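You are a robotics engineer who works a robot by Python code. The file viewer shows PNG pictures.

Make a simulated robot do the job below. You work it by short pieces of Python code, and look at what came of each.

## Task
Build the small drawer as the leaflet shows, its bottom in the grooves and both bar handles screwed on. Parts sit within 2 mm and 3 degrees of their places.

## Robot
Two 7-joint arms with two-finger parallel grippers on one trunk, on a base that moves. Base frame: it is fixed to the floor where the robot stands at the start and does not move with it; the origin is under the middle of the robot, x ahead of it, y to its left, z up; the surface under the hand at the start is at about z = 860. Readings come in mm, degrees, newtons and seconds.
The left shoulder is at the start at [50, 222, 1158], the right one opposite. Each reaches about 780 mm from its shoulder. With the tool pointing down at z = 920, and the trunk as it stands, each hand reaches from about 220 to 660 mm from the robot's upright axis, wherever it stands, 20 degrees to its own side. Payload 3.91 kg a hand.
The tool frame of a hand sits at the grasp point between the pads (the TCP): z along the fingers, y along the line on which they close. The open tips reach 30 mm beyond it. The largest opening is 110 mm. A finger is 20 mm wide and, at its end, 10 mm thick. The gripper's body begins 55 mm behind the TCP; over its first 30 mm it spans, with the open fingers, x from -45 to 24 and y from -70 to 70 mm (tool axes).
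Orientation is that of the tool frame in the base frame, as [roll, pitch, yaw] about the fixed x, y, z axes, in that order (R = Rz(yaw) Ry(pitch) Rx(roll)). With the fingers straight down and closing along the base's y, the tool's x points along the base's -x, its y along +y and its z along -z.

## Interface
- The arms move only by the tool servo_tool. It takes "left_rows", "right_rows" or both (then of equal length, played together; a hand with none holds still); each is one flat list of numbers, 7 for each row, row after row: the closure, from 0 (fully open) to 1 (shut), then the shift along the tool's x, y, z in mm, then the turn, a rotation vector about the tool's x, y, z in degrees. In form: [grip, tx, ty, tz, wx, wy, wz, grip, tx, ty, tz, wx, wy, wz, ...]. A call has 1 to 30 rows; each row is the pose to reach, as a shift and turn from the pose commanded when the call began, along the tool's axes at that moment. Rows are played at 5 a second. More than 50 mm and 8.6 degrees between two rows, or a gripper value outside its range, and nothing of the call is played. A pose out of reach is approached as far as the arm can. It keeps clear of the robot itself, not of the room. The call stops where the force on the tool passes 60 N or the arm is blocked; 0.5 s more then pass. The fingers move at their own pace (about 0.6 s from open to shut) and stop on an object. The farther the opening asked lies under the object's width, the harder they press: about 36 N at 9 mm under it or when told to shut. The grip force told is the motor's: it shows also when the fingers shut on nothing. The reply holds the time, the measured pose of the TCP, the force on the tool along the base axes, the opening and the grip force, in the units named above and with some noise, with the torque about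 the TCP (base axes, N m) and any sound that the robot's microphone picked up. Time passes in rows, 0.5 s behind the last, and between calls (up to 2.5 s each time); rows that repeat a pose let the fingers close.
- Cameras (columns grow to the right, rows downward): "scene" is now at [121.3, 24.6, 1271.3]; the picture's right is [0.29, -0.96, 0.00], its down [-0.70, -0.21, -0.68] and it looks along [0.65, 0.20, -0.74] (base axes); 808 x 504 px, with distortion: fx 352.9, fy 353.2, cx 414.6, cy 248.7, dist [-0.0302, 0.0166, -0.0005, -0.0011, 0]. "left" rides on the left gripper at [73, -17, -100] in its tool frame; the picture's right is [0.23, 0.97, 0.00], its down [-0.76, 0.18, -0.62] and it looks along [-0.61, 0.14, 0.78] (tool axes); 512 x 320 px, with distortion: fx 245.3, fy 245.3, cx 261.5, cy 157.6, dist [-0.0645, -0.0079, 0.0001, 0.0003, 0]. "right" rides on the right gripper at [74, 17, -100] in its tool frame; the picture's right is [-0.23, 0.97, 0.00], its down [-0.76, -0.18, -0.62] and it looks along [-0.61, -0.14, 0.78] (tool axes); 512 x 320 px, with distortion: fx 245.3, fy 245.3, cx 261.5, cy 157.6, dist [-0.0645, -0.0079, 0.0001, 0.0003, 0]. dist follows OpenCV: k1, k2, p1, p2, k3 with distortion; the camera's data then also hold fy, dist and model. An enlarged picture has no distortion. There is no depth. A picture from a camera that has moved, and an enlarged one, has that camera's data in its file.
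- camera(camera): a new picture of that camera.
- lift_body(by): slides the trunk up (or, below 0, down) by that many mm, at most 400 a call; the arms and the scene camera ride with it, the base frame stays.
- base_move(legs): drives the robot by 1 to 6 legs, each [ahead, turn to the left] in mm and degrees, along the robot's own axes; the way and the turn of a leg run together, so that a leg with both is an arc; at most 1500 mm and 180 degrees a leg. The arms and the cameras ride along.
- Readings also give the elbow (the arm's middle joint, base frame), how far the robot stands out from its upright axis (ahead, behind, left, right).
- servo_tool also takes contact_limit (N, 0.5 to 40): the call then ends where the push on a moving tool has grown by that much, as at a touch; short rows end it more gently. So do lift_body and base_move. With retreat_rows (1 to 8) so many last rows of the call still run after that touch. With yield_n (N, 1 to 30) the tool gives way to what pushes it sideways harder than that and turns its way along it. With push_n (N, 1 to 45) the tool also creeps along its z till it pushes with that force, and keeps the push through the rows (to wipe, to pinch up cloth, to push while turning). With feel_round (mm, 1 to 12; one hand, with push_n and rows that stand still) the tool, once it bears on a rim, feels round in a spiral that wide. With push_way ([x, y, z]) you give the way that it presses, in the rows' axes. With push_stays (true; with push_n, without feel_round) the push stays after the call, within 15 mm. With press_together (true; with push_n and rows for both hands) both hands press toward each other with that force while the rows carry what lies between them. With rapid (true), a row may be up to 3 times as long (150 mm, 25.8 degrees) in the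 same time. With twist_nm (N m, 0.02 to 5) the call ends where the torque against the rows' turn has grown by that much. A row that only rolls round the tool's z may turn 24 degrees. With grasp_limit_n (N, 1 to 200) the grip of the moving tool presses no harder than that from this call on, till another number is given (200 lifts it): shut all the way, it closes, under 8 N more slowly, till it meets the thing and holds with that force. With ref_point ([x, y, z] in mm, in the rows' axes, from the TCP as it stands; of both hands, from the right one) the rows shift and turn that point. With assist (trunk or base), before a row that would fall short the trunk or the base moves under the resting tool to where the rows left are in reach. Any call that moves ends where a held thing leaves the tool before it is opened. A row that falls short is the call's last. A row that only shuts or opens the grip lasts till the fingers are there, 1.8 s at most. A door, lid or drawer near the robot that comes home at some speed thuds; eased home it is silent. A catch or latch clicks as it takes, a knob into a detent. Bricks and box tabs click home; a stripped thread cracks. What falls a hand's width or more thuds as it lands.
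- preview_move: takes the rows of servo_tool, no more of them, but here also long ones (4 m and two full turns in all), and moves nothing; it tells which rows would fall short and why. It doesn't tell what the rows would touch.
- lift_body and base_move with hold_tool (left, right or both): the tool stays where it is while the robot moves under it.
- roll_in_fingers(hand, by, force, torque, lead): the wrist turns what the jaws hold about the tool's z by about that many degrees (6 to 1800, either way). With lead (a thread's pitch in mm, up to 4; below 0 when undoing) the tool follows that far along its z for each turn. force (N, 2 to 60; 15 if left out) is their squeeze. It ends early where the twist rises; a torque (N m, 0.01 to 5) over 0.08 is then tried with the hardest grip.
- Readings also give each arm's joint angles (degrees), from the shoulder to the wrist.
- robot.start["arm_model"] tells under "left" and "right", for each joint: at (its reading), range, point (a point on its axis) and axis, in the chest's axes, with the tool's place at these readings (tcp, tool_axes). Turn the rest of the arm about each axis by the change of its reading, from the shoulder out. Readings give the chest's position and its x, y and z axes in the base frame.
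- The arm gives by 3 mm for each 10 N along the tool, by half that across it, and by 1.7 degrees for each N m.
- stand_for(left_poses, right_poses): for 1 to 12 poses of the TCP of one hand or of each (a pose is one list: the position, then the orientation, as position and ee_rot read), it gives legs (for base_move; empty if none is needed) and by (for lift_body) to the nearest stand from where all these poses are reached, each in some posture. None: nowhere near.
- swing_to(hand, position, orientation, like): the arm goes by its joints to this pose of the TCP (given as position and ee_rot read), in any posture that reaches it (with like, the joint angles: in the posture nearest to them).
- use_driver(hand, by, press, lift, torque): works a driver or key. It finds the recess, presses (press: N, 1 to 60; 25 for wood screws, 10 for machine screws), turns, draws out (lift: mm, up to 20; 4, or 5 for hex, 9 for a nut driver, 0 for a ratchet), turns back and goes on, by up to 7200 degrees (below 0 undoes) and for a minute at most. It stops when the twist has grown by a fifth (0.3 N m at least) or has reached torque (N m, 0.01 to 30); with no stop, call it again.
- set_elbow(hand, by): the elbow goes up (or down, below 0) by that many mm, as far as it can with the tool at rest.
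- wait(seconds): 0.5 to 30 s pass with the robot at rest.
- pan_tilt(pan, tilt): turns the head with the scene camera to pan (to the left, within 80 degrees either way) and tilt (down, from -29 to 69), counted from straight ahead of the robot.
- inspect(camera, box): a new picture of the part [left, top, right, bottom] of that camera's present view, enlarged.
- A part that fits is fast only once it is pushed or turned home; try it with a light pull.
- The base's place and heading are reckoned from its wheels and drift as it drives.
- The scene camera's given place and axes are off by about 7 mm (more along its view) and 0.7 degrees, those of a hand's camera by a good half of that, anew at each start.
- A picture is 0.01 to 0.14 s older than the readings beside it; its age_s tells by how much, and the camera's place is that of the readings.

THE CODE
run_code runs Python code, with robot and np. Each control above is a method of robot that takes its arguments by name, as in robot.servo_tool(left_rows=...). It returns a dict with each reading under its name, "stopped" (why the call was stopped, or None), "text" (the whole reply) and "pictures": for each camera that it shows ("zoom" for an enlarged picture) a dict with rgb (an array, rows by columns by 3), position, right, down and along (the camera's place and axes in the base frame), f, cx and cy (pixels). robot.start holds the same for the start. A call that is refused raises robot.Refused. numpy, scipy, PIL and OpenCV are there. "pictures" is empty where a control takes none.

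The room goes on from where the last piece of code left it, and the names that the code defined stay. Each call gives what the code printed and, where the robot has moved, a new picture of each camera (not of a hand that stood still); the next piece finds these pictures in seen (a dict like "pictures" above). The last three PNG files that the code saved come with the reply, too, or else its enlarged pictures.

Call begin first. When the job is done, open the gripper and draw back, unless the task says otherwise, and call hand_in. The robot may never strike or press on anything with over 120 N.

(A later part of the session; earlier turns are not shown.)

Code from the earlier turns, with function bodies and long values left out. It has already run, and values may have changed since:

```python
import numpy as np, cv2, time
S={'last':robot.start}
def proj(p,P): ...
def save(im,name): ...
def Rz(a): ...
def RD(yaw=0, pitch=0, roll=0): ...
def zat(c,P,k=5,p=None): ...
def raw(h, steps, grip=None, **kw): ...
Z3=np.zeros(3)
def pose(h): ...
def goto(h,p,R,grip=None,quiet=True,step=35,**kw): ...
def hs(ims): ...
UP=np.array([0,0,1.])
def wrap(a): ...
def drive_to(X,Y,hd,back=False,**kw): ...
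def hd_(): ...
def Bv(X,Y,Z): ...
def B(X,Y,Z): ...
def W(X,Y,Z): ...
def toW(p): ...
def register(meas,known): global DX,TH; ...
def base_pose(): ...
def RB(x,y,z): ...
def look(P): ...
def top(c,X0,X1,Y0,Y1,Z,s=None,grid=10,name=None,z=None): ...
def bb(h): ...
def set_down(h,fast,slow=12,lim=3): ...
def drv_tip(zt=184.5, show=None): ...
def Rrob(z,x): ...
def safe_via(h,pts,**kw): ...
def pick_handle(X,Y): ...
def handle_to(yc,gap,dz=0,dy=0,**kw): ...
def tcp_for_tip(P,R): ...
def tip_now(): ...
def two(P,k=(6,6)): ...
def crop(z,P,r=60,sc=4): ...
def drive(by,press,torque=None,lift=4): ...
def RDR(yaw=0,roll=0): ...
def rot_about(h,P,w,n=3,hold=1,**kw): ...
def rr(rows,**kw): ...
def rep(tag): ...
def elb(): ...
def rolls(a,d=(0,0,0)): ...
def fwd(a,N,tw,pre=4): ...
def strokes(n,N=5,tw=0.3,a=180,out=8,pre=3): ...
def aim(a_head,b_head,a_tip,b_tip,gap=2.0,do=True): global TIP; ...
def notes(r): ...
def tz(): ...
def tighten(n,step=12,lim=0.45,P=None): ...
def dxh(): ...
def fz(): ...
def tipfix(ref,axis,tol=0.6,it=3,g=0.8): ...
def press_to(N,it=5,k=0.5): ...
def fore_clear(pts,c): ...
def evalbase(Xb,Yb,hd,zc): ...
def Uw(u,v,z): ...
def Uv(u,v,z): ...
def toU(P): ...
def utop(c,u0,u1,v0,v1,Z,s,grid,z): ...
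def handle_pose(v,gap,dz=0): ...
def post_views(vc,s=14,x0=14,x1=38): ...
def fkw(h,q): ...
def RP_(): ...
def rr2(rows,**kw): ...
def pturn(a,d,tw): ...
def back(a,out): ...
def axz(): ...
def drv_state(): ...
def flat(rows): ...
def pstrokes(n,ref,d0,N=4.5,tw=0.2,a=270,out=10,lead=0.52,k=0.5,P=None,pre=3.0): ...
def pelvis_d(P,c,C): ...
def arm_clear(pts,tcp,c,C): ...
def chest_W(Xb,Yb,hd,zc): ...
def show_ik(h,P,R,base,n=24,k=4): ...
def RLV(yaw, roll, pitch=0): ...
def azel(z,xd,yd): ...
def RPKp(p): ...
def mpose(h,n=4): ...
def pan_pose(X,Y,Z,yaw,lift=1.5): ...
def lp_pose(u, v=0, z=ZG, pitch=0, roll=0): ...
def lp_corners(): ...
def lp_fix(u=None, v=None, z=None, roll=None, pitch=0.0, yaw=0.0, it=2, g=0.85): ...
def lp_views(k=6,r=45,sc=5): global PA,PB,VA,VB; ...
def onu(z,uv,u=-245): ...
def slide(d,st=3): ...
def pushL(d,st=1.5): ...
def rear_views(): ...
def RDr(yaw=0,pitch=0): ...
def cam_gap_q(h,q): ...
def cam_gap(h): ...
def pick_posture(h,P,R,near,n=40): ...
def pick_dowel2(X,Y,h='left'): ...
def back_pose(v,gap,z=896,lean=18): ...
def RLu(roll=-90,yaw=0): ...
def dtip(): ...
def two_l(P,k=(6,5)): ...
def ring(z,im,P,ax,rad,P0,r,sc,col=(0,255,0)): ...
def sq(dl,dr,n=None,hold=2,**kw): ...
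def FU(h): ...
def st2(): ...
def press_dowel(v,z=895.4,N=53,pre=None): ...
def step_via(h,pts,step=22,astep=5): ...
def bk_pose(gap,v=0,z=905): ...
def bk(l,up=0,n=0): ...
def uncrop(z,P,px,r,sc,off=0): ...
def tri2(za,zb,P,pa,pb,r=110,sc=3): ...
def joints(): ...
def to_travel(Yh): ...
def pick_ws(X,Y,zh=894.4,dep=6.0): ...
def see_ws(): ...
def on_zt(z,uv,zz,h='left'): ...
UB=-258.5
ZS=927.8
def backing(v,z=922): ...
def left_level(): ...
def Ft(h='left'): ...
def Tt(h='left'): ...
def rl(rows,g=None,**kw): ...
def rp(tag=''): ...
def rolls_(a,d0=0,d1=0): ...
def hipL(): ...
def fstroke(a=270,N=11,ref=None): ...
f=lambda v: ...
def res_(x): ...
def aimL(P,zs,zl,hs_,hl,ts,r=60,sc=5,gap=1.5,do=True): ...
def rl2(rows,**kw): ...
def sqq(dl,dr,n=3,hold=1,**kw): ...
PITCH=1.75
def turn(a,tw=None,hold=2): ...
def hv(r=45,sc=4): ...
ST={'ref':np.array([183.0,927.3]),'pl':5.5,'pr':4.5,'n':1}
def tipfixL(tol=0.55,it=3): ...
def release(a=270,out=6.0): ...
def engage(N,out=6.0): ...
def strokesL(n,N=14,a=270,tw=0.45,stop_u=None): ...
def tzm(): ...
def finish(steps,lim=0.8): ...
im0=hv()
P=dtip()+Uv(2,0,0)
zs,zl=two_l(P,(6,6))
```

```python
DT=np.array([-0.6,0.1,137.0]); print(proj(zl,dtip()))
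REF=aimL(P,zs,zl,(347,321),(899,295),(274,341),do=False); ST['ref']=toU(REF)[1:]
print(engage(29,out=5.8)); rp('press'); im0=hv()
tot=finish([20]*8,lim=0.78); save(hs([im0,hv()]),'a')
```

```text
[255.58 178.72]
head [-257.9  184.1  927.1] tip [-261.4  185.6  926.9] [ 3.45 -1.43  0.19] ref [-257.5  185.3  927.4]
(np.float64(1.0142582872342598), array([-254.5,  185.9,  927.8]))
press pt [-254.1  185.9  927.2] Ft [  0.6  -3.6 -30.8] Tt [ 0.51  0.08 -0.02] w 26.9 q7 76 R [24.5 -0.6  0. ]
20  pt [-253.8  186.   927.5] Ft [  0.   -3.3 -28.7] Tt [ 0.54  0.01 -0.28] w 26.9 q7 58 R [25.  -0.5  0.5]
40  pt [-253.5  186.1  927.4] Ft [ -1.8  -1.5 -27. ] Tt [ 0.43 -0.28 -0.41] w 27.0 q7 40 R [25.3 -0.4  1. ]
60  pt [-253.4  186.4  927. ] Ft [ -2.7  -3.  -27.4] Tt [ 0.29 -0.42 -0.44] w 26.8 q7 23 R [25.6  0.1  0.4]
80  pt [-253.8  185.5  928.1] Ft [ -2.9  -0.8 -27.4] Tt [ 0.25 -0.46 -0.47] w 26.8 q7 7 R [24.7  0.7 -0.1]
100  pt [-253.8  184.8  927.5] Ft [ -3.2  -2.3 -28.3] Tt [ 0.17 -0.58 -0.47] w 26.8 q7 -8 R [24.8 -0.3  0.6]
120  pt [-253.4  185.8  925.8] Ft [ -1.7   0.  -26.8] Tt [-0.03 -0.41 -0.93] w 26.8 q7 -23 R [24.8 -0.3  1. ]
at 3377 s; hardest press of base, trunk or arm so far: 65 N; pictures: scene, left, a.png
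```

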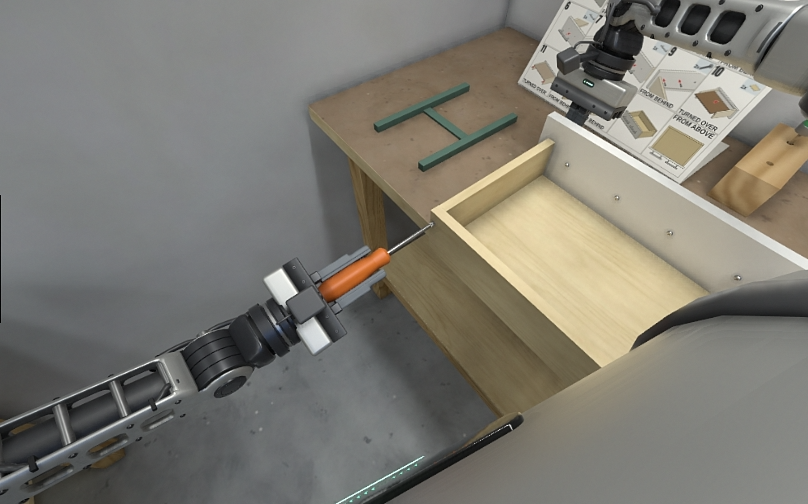

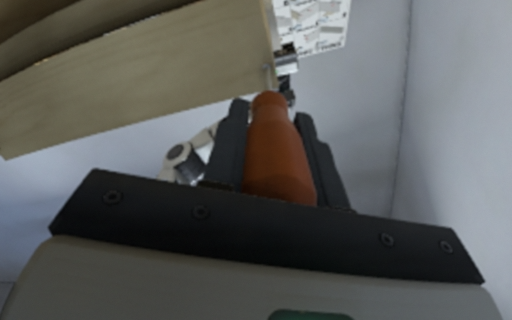

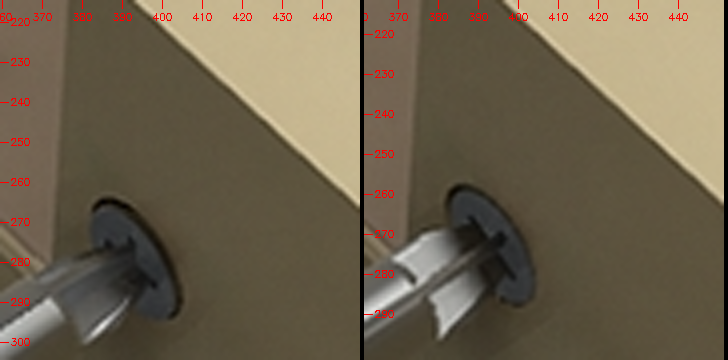

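```python
rl2([(Z3,(0,0,-3)),(Z3,(0,0,-6)),(Z3,(0,0,-6))]); rp()
sqq(Uv(-27*0.41,0,0),Uv(23*0.42,0,0.9),n=4); rp()
rl([((0,0,-d),Z3) for d in (3,7,14,22)]); 
R=pose('left')[1]; a=np.degrees(np.arctan2((R.T@RLu()[:,0])[1],(R.T@RLu()[:,0])[0])); print(a)
rl2(rolls_(a)+[(Z3,(0,0,a))]); rp()
P=Uw(UB+2,184,ZS); zs,zl=two_l(P,(6,6))
save(hs([crop(zs,P,r=60,sc=5),crop(zl,P,r=60,sc=5)]),'a')
P=dtip(); zl=zat('left',P,6); save(crop(zl,P,r=60,sc=4),'b'); print(proj(zl,dtip()))
```

```text
pt [-253.1  185.8  925.7] Ft [ -2.4   0.1 -26.7] Tt [ 0.02 -0.35  0.03] w 26.8 q7 -20 R [24.6  0.1 -0.1]
 pt [-252.9  186.   925.7] Ft [ 2.3 -1.  -1.2] Tt [0.06 0.06 0.  ] w 26.8 q7 -20 R [4.3 0.4 0.3]
65.9923250042603
 pt [-275.5  185.9  926.3] Ft [ 1.  -1.3 -0.9] Tt [ 0.03 -0.04  0.  ] w 26.8 q7 -64 R [ 5.   0.5 -0.7]
[261.98 166.12]
at 3381 s; hardest press of base, trunk or arm so far: 65 N; pictures: scene, right, left, a.png, b.png
```

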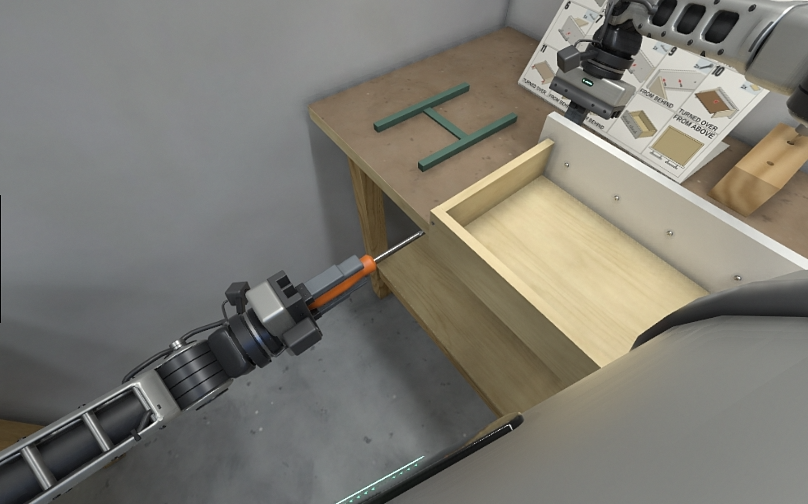

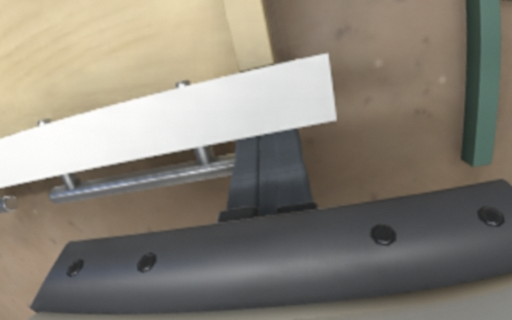

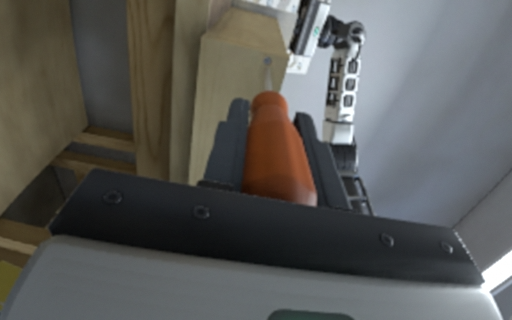

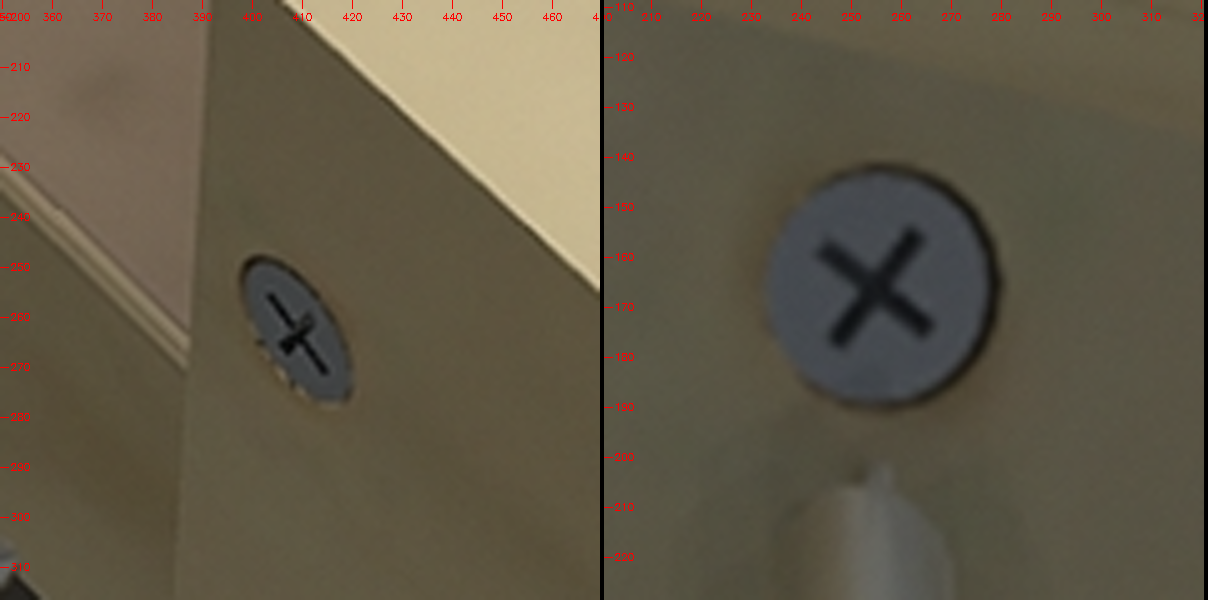

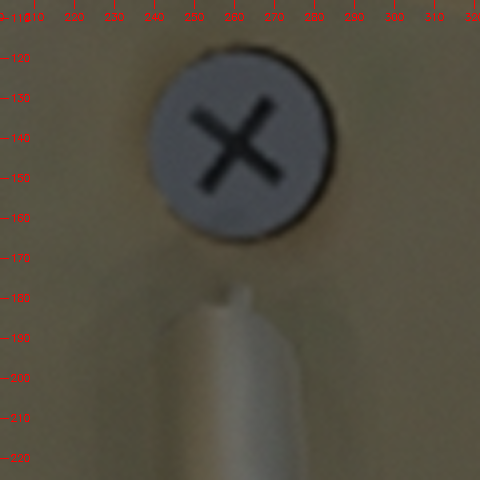

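```python
DT=np.array([-3.4,0.1,137.0]); print(proj(zl,dtip()))
sq(Uv(-30,0,0),Uv(14,0,0),n=5)
ok=step_via('left',[(W(70,215,1000),RLu())],step=30,astep=7)
p,R=pose('right')
ok=safe_via('right',[(p+UP*50,R),(p+UP*110+B(10,0,0),R),(W(520,190,1100),RD(15,-8)),(RB(400,-230,1110),RDr(-45))])
drive_to(18,-500,76,back=True)
look(Uw(-200,-120,900))
im=top('scene',260,600,-230,250,950,s=2,grid=10); save(im,'a')
```

```text
[257.75 183.01]
L [-443.7  185.2  925.9] F [-0.4 -0.7 -0.7] w 26.8 | R [ 50.4 181.6 946.8] F [1. 1. 0.]
[  69.  215. 1003.] [ 43  56 -83 116  14  21 -55] cam 117 elbow [-382.  139. 1098.] w 26.8 F [ 0.5  0.2 -0.6]
base [  19.3 -483.3   76.4] [455.0, 293.0, 519.0, 526.0] 1236.4
at 3394 s; hardest press of base, trunk or arm so far: 65 N; pictures: scene, right, left, a.png
```

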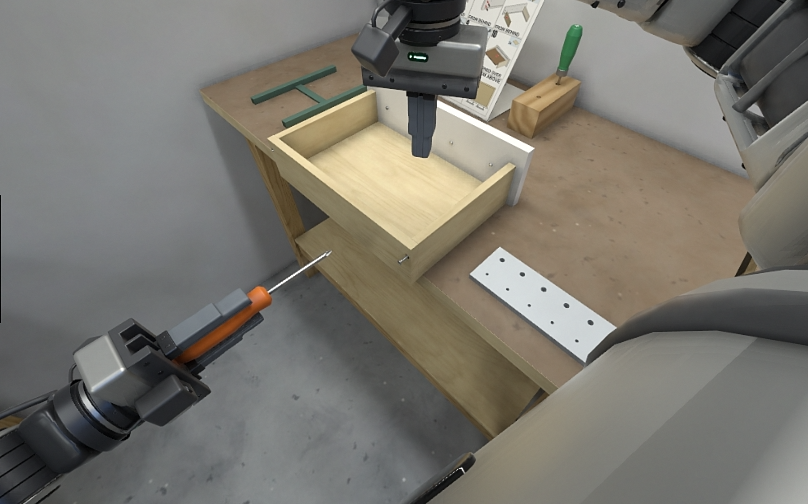

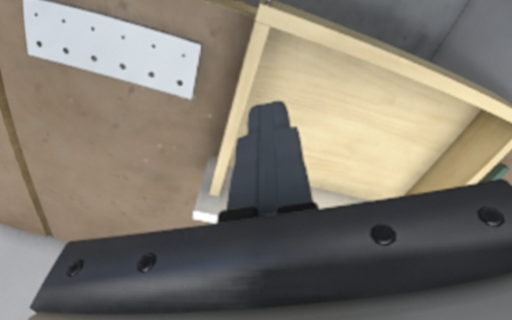

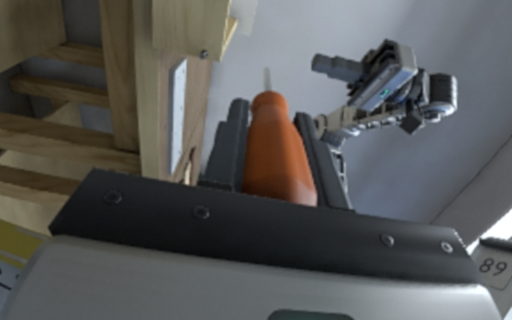

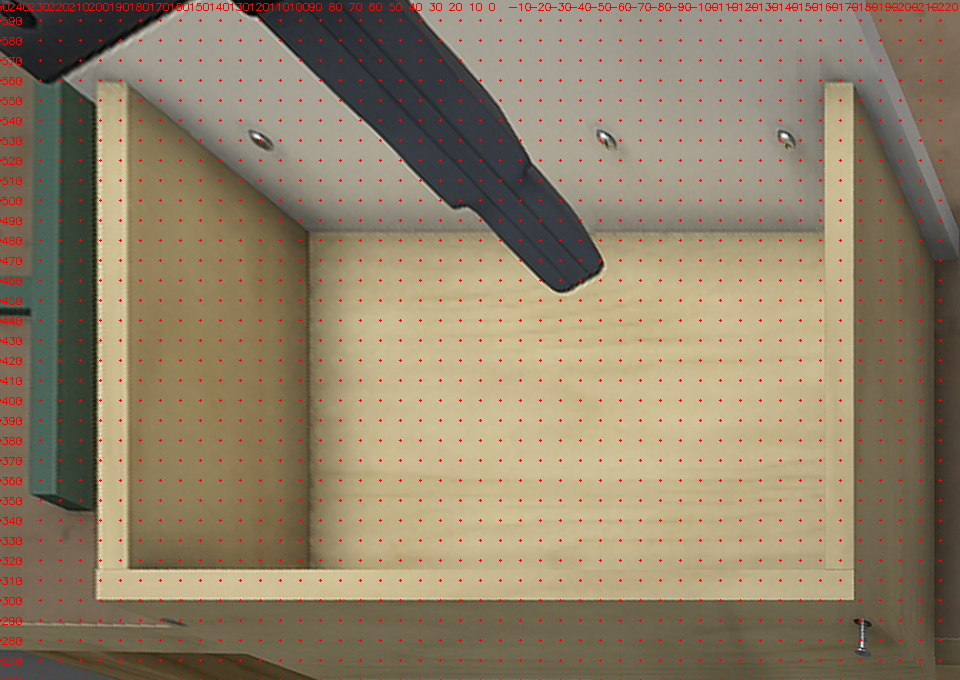

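```python
U0=np.array([558.9,12.4]); UY=-0.05
backing(-182)
goto('left',W(100,-165,960),RLu(),step=20)
rl2(rolls_(-180)+[(Z3,(0,0,-180))])
R0=RLu()@Rz(-180); HR=np.array([UB-16.3,-180.5,927.5])
goto('left',Uw(HR[0]-25,HR[1],HR[2]+3)-R0@DT,R0,step=12)
goto('left',Uw(HR[0]-7,HR[1],HR[2])-R0@DT,R0,step=6); rp(); bb('left'); print('hip',hipL())
P=dtip()+Uv(3,0,0); zs,zl=two_l(P,(6,6))
save(hs([crop(zs,P,r=60,sc=5),crop(zl,P,r=60,sc=5)]),'a'); print(proj(zs,dtip()),proj(zl,dtip()))
```

```text
! stopped in row 17 (right hand): the force on the tool changed by as much as was asked; the commanded pose now lies on the row's line, as far along as the tool got
L [-491.1 -147.8 1002.3] F [ 0.2 -0.5  0. ] w 26.8 | R [  39.  -182.6  947. ] F [ 0.8 -0.2  0.2]
 pt [-282.8 -180.9  929.5] Ft [-0.3  0.1 -0.7] Tt [-0.    0.04 -0.  ] w 26.8 q7 76 R [ 0.9 -0.2  0.6]
t=3412.3 left p=[ 138.9 -170.9  929.2] z=[ 1.   -0.01  0.  ] x=[-0.01 -1.    0.01] F=[-0.7  0.3 -0.1] T=[ 0.    0.   -0.04] w=26.8 g=36.0 q=[  57   34 -115  101   65   34   76]
hip 167
[400.8  266.15] [257.65 171.01]
at 3412 s; hardest press of base, trunk or arm so far: 65 N; pictures: scene, right, left, a.png
```

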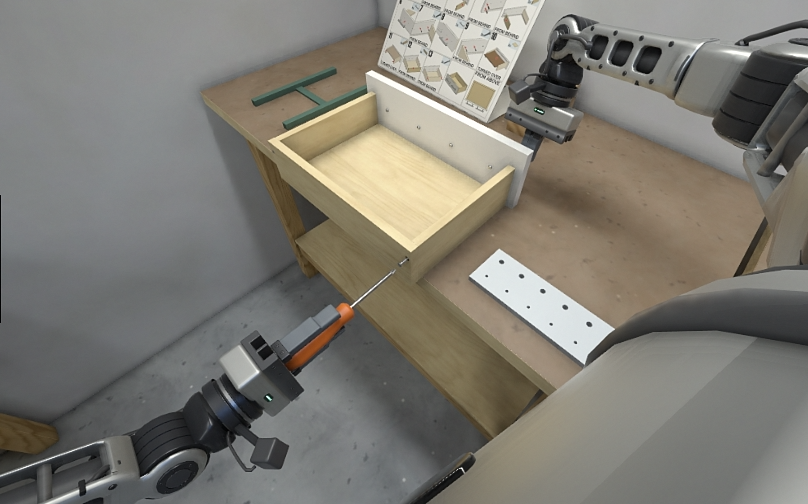

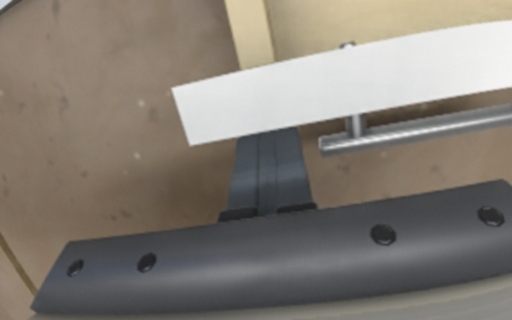

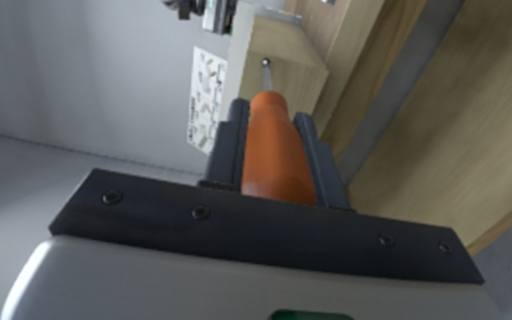

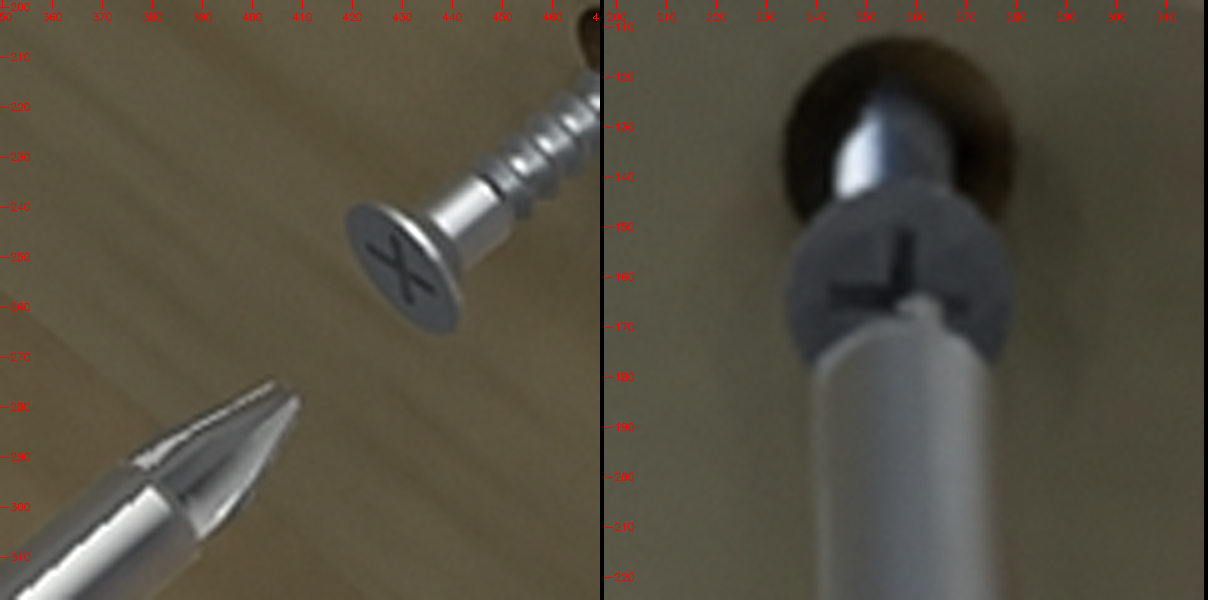

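```python
REF=aimL(P,zs,zl,(401,268),(899,299),(289,391),gap=2.0)
P=dtip()+Uv(1,0,0); zs,zl=two_l(P,(6,6))
save(hs([crop(zs,P,r=60,sc=5),crop(zl,P,r=60,sc=5)]),'a')
```

```text
head [-274.9 -180.9  928.8] tip [-283.8 -182.6  929.1] [ 8.9   1.68 -0.36] ref [-273.9 -179.2  929.2]
 pt [-274.9 -179.1  927.5] Ft [-1.   1.7  0.4] Tt [-0.01  0.02  0.02] w 26.8 q7 76 R [-0.6 -0.2  0.5]
at 3413 s; hardest press of base, trunk or arm so far: 65 N; pictures: scene, left, a.png
```

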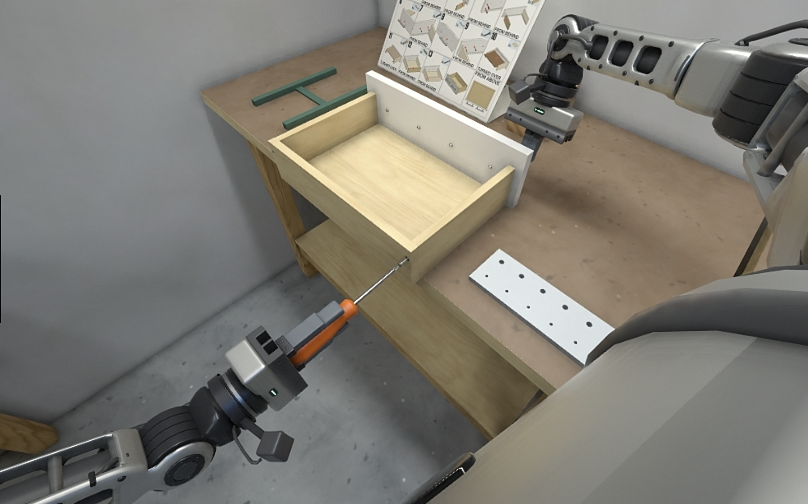

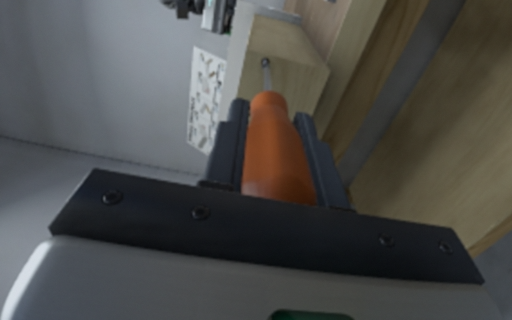

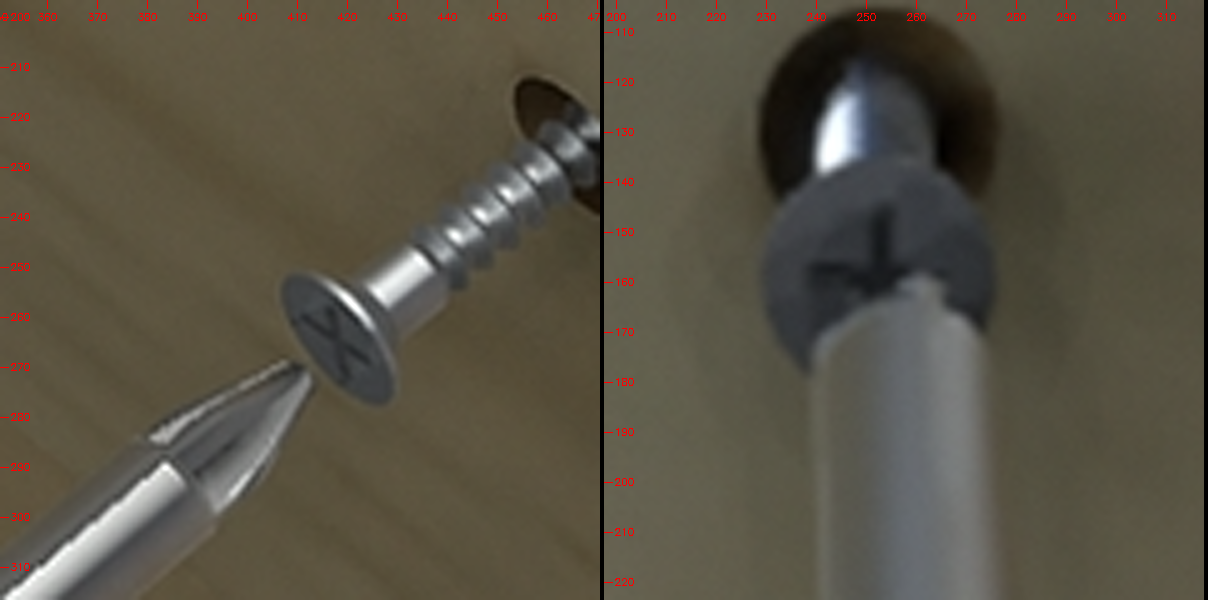

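```python
REF=aimL(P,zs,zl,(335,340),(879,277),(301,370),gap=1.5)
r=raw('left',[(Uv(0.6*k,0,0),Z3) for k in range(1,13)],contact_limit=4); rp(); ims=[hv()]
t=toU(dtip()); dep=t[0]-toU(REF)[0]; print('depth',dep)
if dep>1.0:
    ST.update(ref=0.5*(t[1:]+toU(REF)[1:]),pl=5.5,pr=4.5,n=1)
    sqq(Uv(5.5,0,0),Uv(-4.5,0,-0.4)); rp('press'); ims.append(hv())
    r=turn(270,0.5); rp('turn'); ims.append(hv())
save(hs(ims),'a')
```

```text
head [-274.7 -181.   928.2] tip [-276.7 -180.7  927.3] [ 1.95 -0.3   0.88] ref [-272.9 -179.4  928.4]
 pt [-274.1 -179.   928.4] Ft [ 0.2  0.6 -0.1] Tt [ 0.   -0.02  0.01] w 26.8 q7 76 R [ 0.1 -0.   0. ]
   ! stopped in row 11 (left hand): the force on the tool changed by as much as was asked; the commanded pose now lies on the row's line, as far along as the tool got
 pt [-270.6 -179.7  927.9] Ft [ 0.2  2.2 -1.1] Tt [-0.12  0.01 -0.04] w 26.8 q7 76 R [ 0.4 -1.2  0. ]
depth 2.334185577088931
press pt [-270.5 -179.9  927.7] Ft [  1.    0.1 -14.3] Tt [ 0.02  0.06 -0.06] w 26.8 q7 76 R [10.  -0.   0.9]
turn pt [-268.2 -180.3  927.6] Ft [ -0.6   1.6 -11.8] Tt [-0.29 -0.07 -0.13] w 26.8 q7 -122 R [ 9.2  0.1 -0.4]
at 3421 s; hardest press of base, trunk or arm so far: 65 N; pictures: scene, left, a.png
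```

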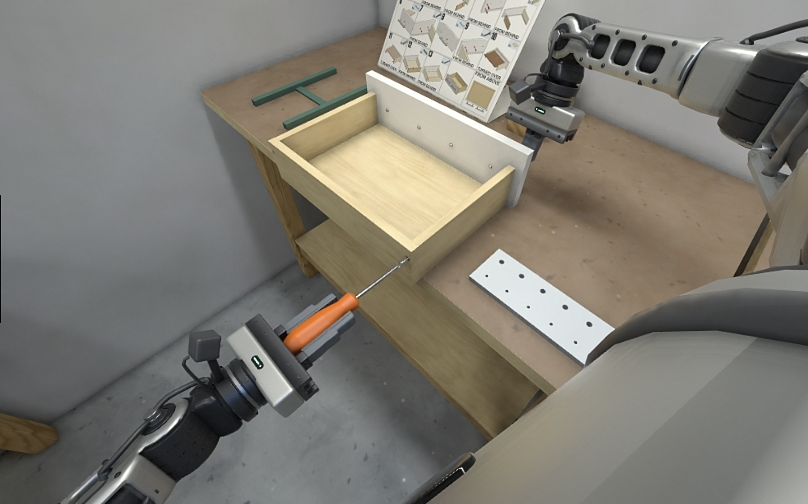

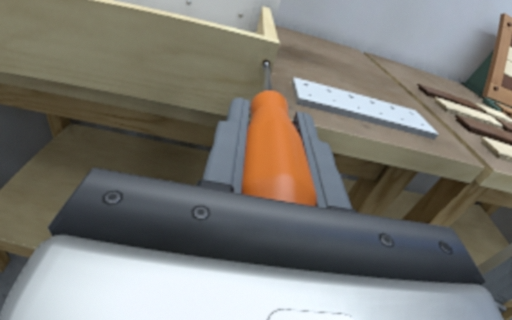

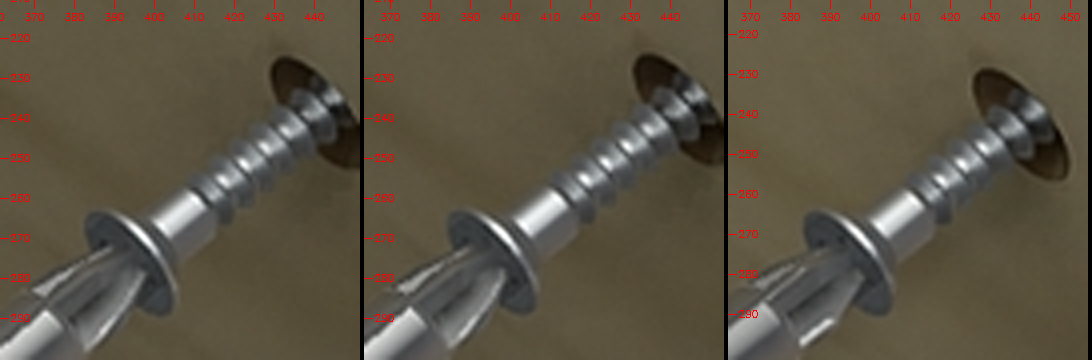

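```python
ST['ref']=np.array([-179.7,928.0]); ST['pl']=5.0; ST['pr']=3.8
save(strokesL(4,N=16,tw=0.55),'a')
```

```text
#2 in [-269.  -180.5  928.9] f0=2.4 press u=-268.8 f=16.0 | end [-267.7 -180.1  927.3] f=16.0 tz=-0.16 R=13.2 Ru=37.6 w=26.7 hip=115
#3 in [-267.1 -179.5  928.2] f0=-0.7 press u=-267.5 f=17.9 | end [-265.9 -180.2  927.3] f=14.4 tz=-0.19 R=12.2 Ru=38.8 w=26.7 hip=118
#4 in [-266.3 -179.9  928.3] f0=1.5 press u=-265.7 f=14.8 | end [-265.2 -179.8  927.1] f=16.5 tz=-0.21 R=12.4 Ru=38.2 w=26.7 hip=116
#5 in [-266.4 -180.   927.9] f0=0.0 press u=-265.3 f=15.1 | end [-263.2 -180.6  927.4] f=14.8 tz=-0.24 R=12.7 Ru=38.2 w=26.7 hip=117
at 3461 s; hardest press of base, trunk or arm so far: 65 N; pictures: scene, left, a.png
```

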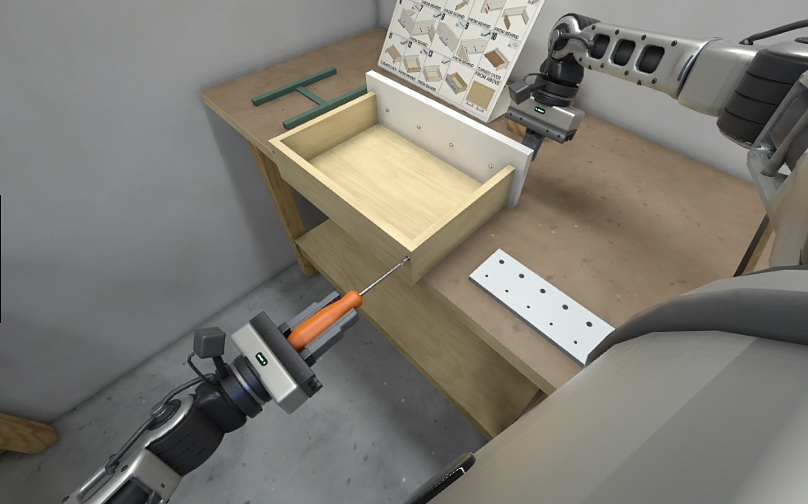

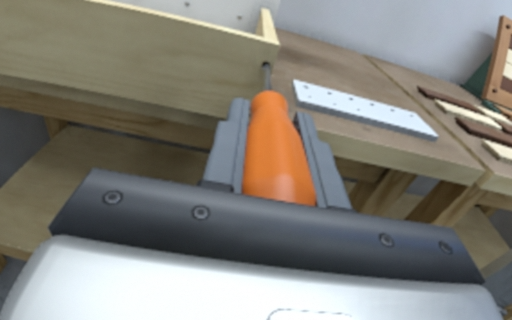

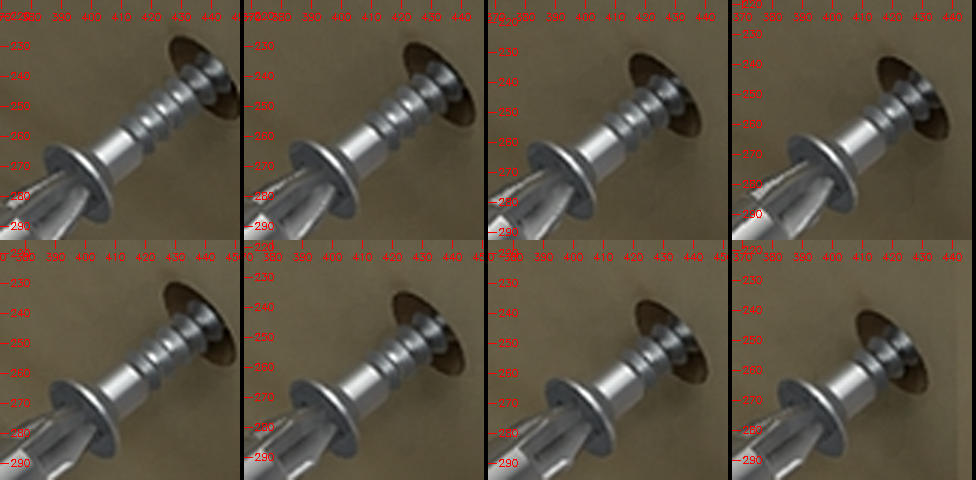

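```python
save(strokesL(5,N=21,tw=0.75),'a')
```

```text
#6 in [-263.5 -180.3  928.2] f0=-0.5 press u=-263.1 f=21.1 | end [-261.3 -180.1  928.3] f=20.8 tz=-0.22 R=15.4 Ru=39.5 w=26.7 hip=117
#7 in [-261.8 -180.7  927.7] f0=0.3 press u=-261.3 f=18.7 | end [-259.8 -179.8  929.2] f=19.8 tz=-0.31 R=15.8 Ru=38.3 w=26.7 hip=117
#8 in [-262.9 -178.6  927.7] f0=6.7 press u=-263.4 f=19.1 | end [-259.6 -180.4  928.7] f=16.2 tz=-0.30 R=14.9 Ru=38.5 w=26.7 hip=119
#9 in [-260.1 -181.   928.9] f0=1.9 press u=-259.5 f=20.4 | end [-257.6 -180.1  929.7] f=19.8 tz=-0.33 R=16.2 Ru=38.6 w=26.7 hip=121
#10 in [-258.4 -181.9  928.1] f0=-0.2 press u=-257.7 f=24.3 | end [-256.5 -178.7  928.1] f=21.4 tz=-0.04 R=18.0 Ru=39.2 w=26.7 hip=121
at 3512 s; hardest press of base, trunk or arm so far: 65 N; pictures: scene, left, a.png
```

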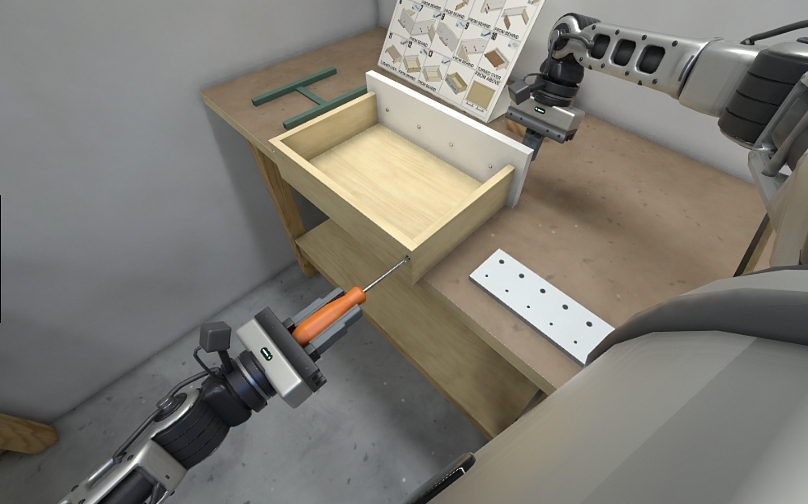

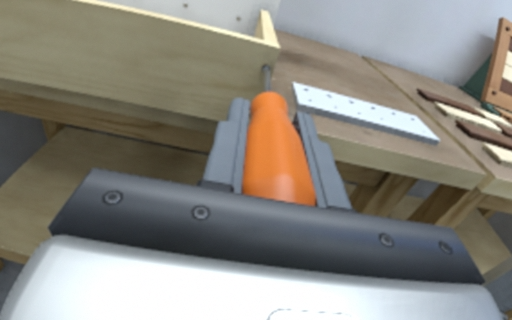

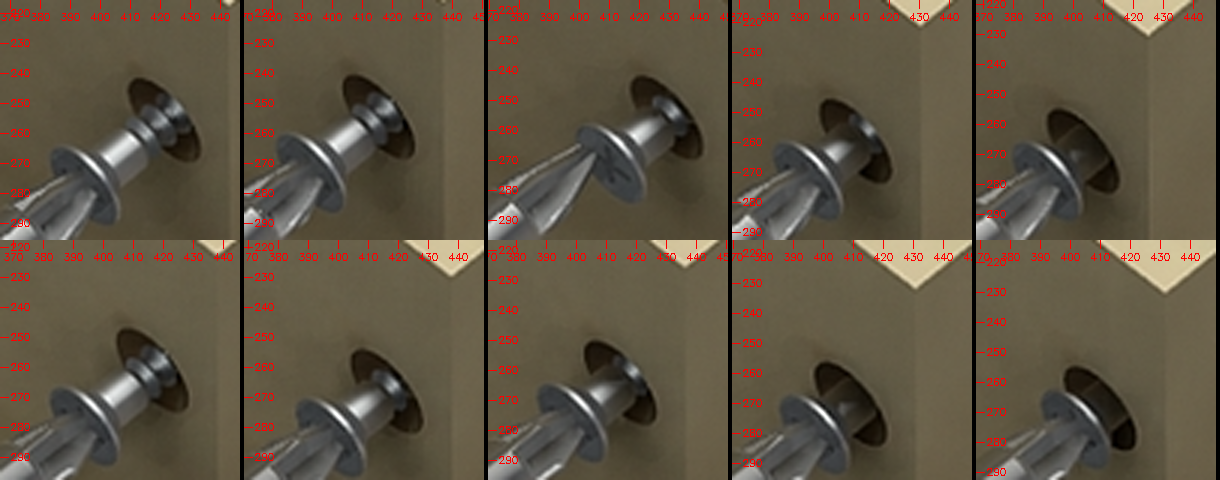

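```python
release(); rp()
P=dtip()+Uv(2,0,0); zs,zl=two_l(P,(6,6))
save(hs([crop(zs,P,r=60,sc=5),crop(zl,P,r=60,sc=5)]),'a'); print(proj(zs,dtip()),proj(zl,dtip()))
```

```text
pt [-262.8 -178.3  927.9] Ft [0.1 1.  1. ] Tt [-0.    0.01 -0.02] w 26.7 q7 74 R [3.2 0.5 2.1]
[404.86 258.9 ] [257.65 171.01]
at 3516 s; hardest press of base, trunk or arm so far: 65 N; pictures: scene, left, a.png
```

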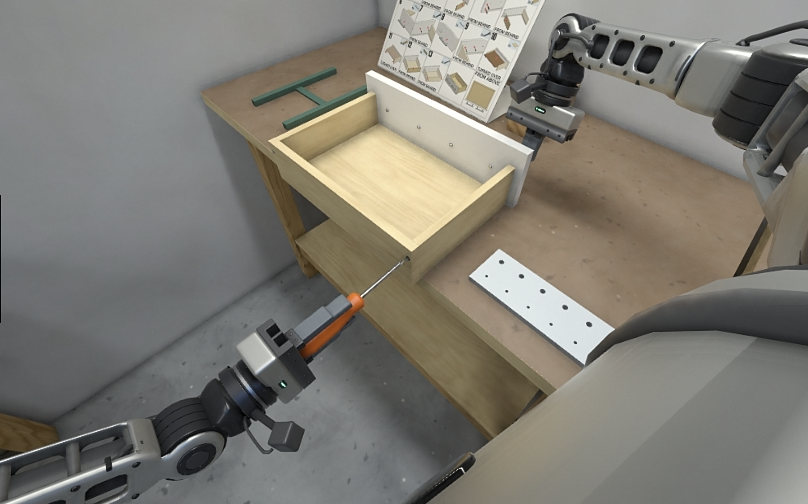

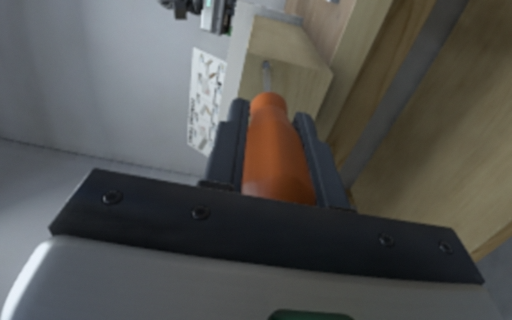

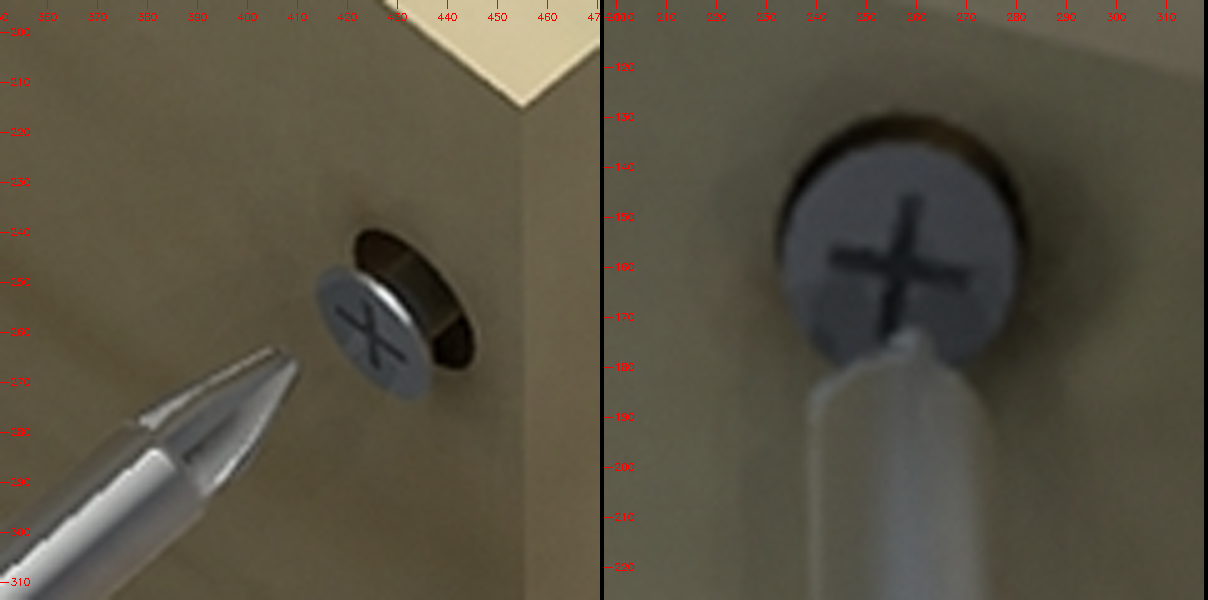

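```python
DT=np.array([-4.6,0.1,137.0]); print(proj(zl,dtip()))
REF=aimL(P,zs,zl,(371,336),(901,265),(287,356),do=False); ST['ref']=toU(REF)[1:]
out=toU(REF)[0]+2.2-toU(dtip())[0]; print(out)
print(engage(27,out=out)); rp('press'); im0=hv()
tot=finish([90,90,90],lim=0.7); save(hs([im0,hv()]),'a')
```

```text
[255.85 178.2 ]
head [-259.8 -180.5  927.7] tip [-263.5 -178.5  927.5] [ 3.61 -1.98  0.2 ] ref [-259.2 -179.1  928.1]
5.813099425067435
(np.float64(0.19445240021510452), array([-256.34, -179.86,  927.74]))
press pt [-256.1 -180.1  927.8] Ft [  2.6  -3.1 -26.9] Tt [ 0.42  0.25 -0.13] w 26.7 q7 74 R [22.6  1.6  2.1]
90  pt [-255.7 -180.3  927.8] Ft [ -1.5  -2.  -24.3] Tt [ 0.33 -0.47 -0.34] w 26.7 q7 -3 R [19.6 -0.3  2.8]
180  pt [-254.8 -179.4  927.4] Ft [ -2.1   2.1 -23.7] Tt [-0.38 -0.49 -0.42] w 26.7 q7 -68 R [21.   0.1  2.7]
270  pt [-254.3 -179.9  929.2] Ft [  2.6   2.9 -26.9] Tt [-0.39  0.37 -0.4 ] w 26.7 q7 -127 R [20.6 -0.2  1.8]
at 3528 s; hardest press of base, trunk or arm so far: 65 N; pictures: scene, left, a.png
```

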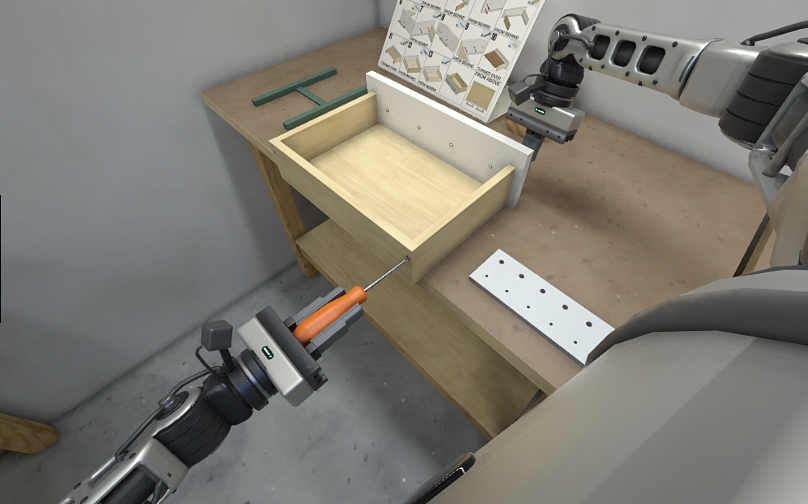

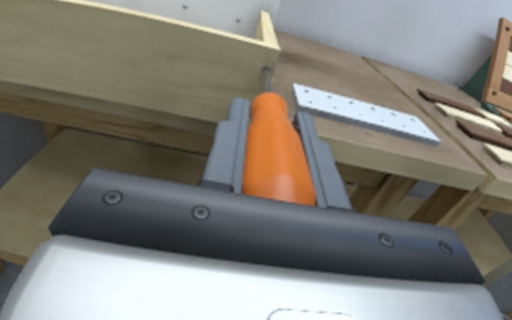

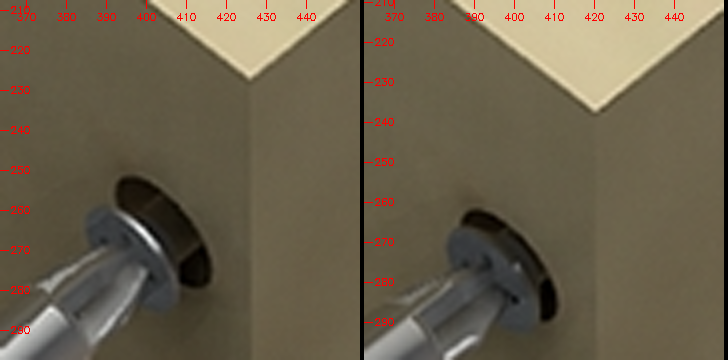

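```python
ST['pl']=26*0.41; ST['pr']=19.5*0.42
release(); rp()
P=dtip()+Uv(2,0,0); zs,zl=two_l(P,(6,6))
save(hs([crop(zs,P,r=60,sc=5),crop(zl,P,r=60,sc=5)]),'a'); print(proj(zs,dtip()),proj(zl,dtip()))
```

```text
pt [-262.  -179.6  927.6] Ft [0.2 1.3 0.5] Tt [-0.04 -0.01  0.03] w 26.7 q7 75 R [4.9 0.8 4.6]
[404.91 262.44] [261.75 172.35]
at 3532 s; hardest press of base, trunk or arm so far: 65 N; pictures: scene, left, a.png
```

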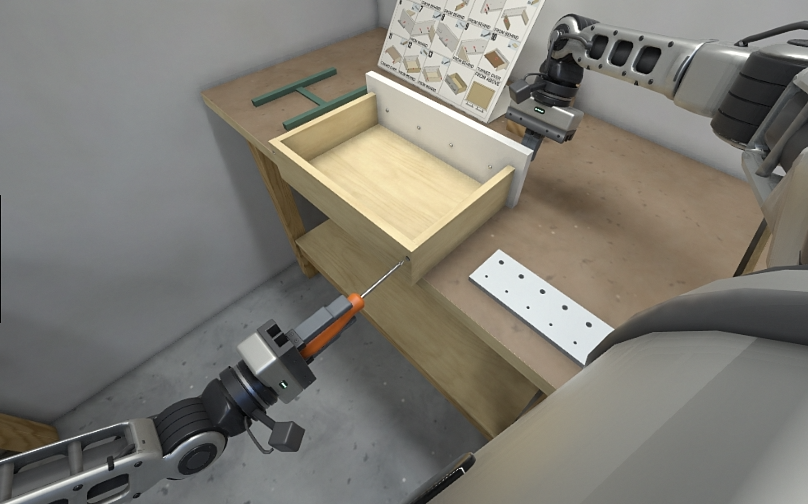

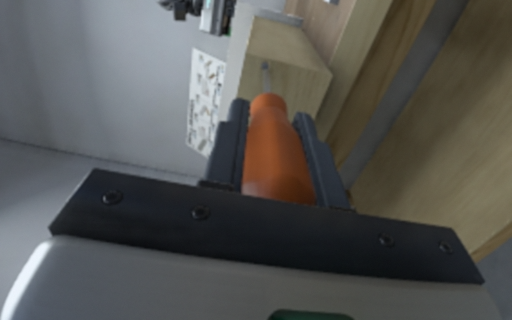

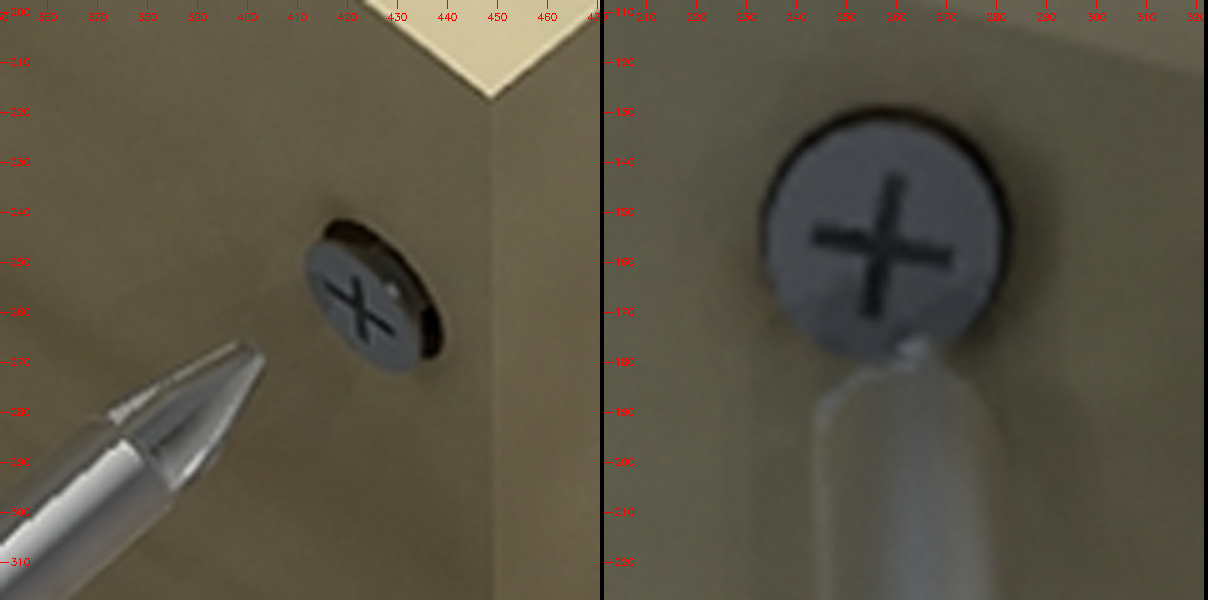

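```python
DT=np.array([-6.0,0.1,137.0]); print(proj(zl,dtip()))
REF=aimL(P,zs,zl,(360,309),(883,246),(253,350),do=False); ST['ref']=toU(REF)[1:]
out=toU(REF)[0]+2.2-toU(dtip())[0]; print(out)
print(engage(25,out=out)); rp('press'); im0=hv()
tot=finish([90,60,40,30,25,25],lim=0.72); save(hs([im0,hv()]),'a')
```

```text
[259.66 180.71]
head [-258.8 -181.6  928.4] tip [-263.7 -179.3  927.6] [ 4.95 -2.25  0.86] ref [-257.  -180.4  928.5]
7.154753011578521
(np.float64(0.21153866653992082), array([-255.24, -180.34,  928.57]))
press pt [-254.5 -180.6  928.1] Ft [  2.6  -1.4 -27.3] Tt [ 0.37  0.16 -0.15] w 26.7 q7 74 R [19.4  1.2  1.9]
90  pt [-254.4 -179.6  928.1] Ft [ -1.5  -2.5 -25.7] Tt [ 0.27 -0.48 -0.34] w 26.7 q7 -3 R [19.4  1.   2. ]
150  pt [-253.3 -180.5  928.7] Ft [ -2.6   1.4 -25.5] Tt [-0.14 -0.49 -0.44] w 26.7 q7 -48 R [19.1  0.6  1.9]
190  pt [-253.8 -180.4  928.2] Ft [ -1.7   2.1 -27.1] Tt [-0.35 -0.48 -0.42] w 26.7 q7 -76 R [19.6  0.8  1.6]
220  pt [-253.7 -179.9  927.5] Ft [ -0.9   3.4 -24.7] Tt [-0.51 -0.18 -0.42] w 26.7 q7 -94 R [19.   0.7  1.7]
245  pt [-253.1 -179.4  928.4] Ft [  0.6   2.  -24.5] Tt [-0.38  0.09 -0.04] w 26.7 q7 -112 R [20.4 -0.9  2. ]
270  pt [-252.4 -179.9  928.1] Ft [  1.8   2.3 -24.3] Tt [-0.33  0.16 -0.49] w 26.7 q7 -128 R [19.1  0.7  1.8]
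at 3544 s; hardest press of base, trunk or arm so far: 65 N; pictures: scene, left, a.png
```

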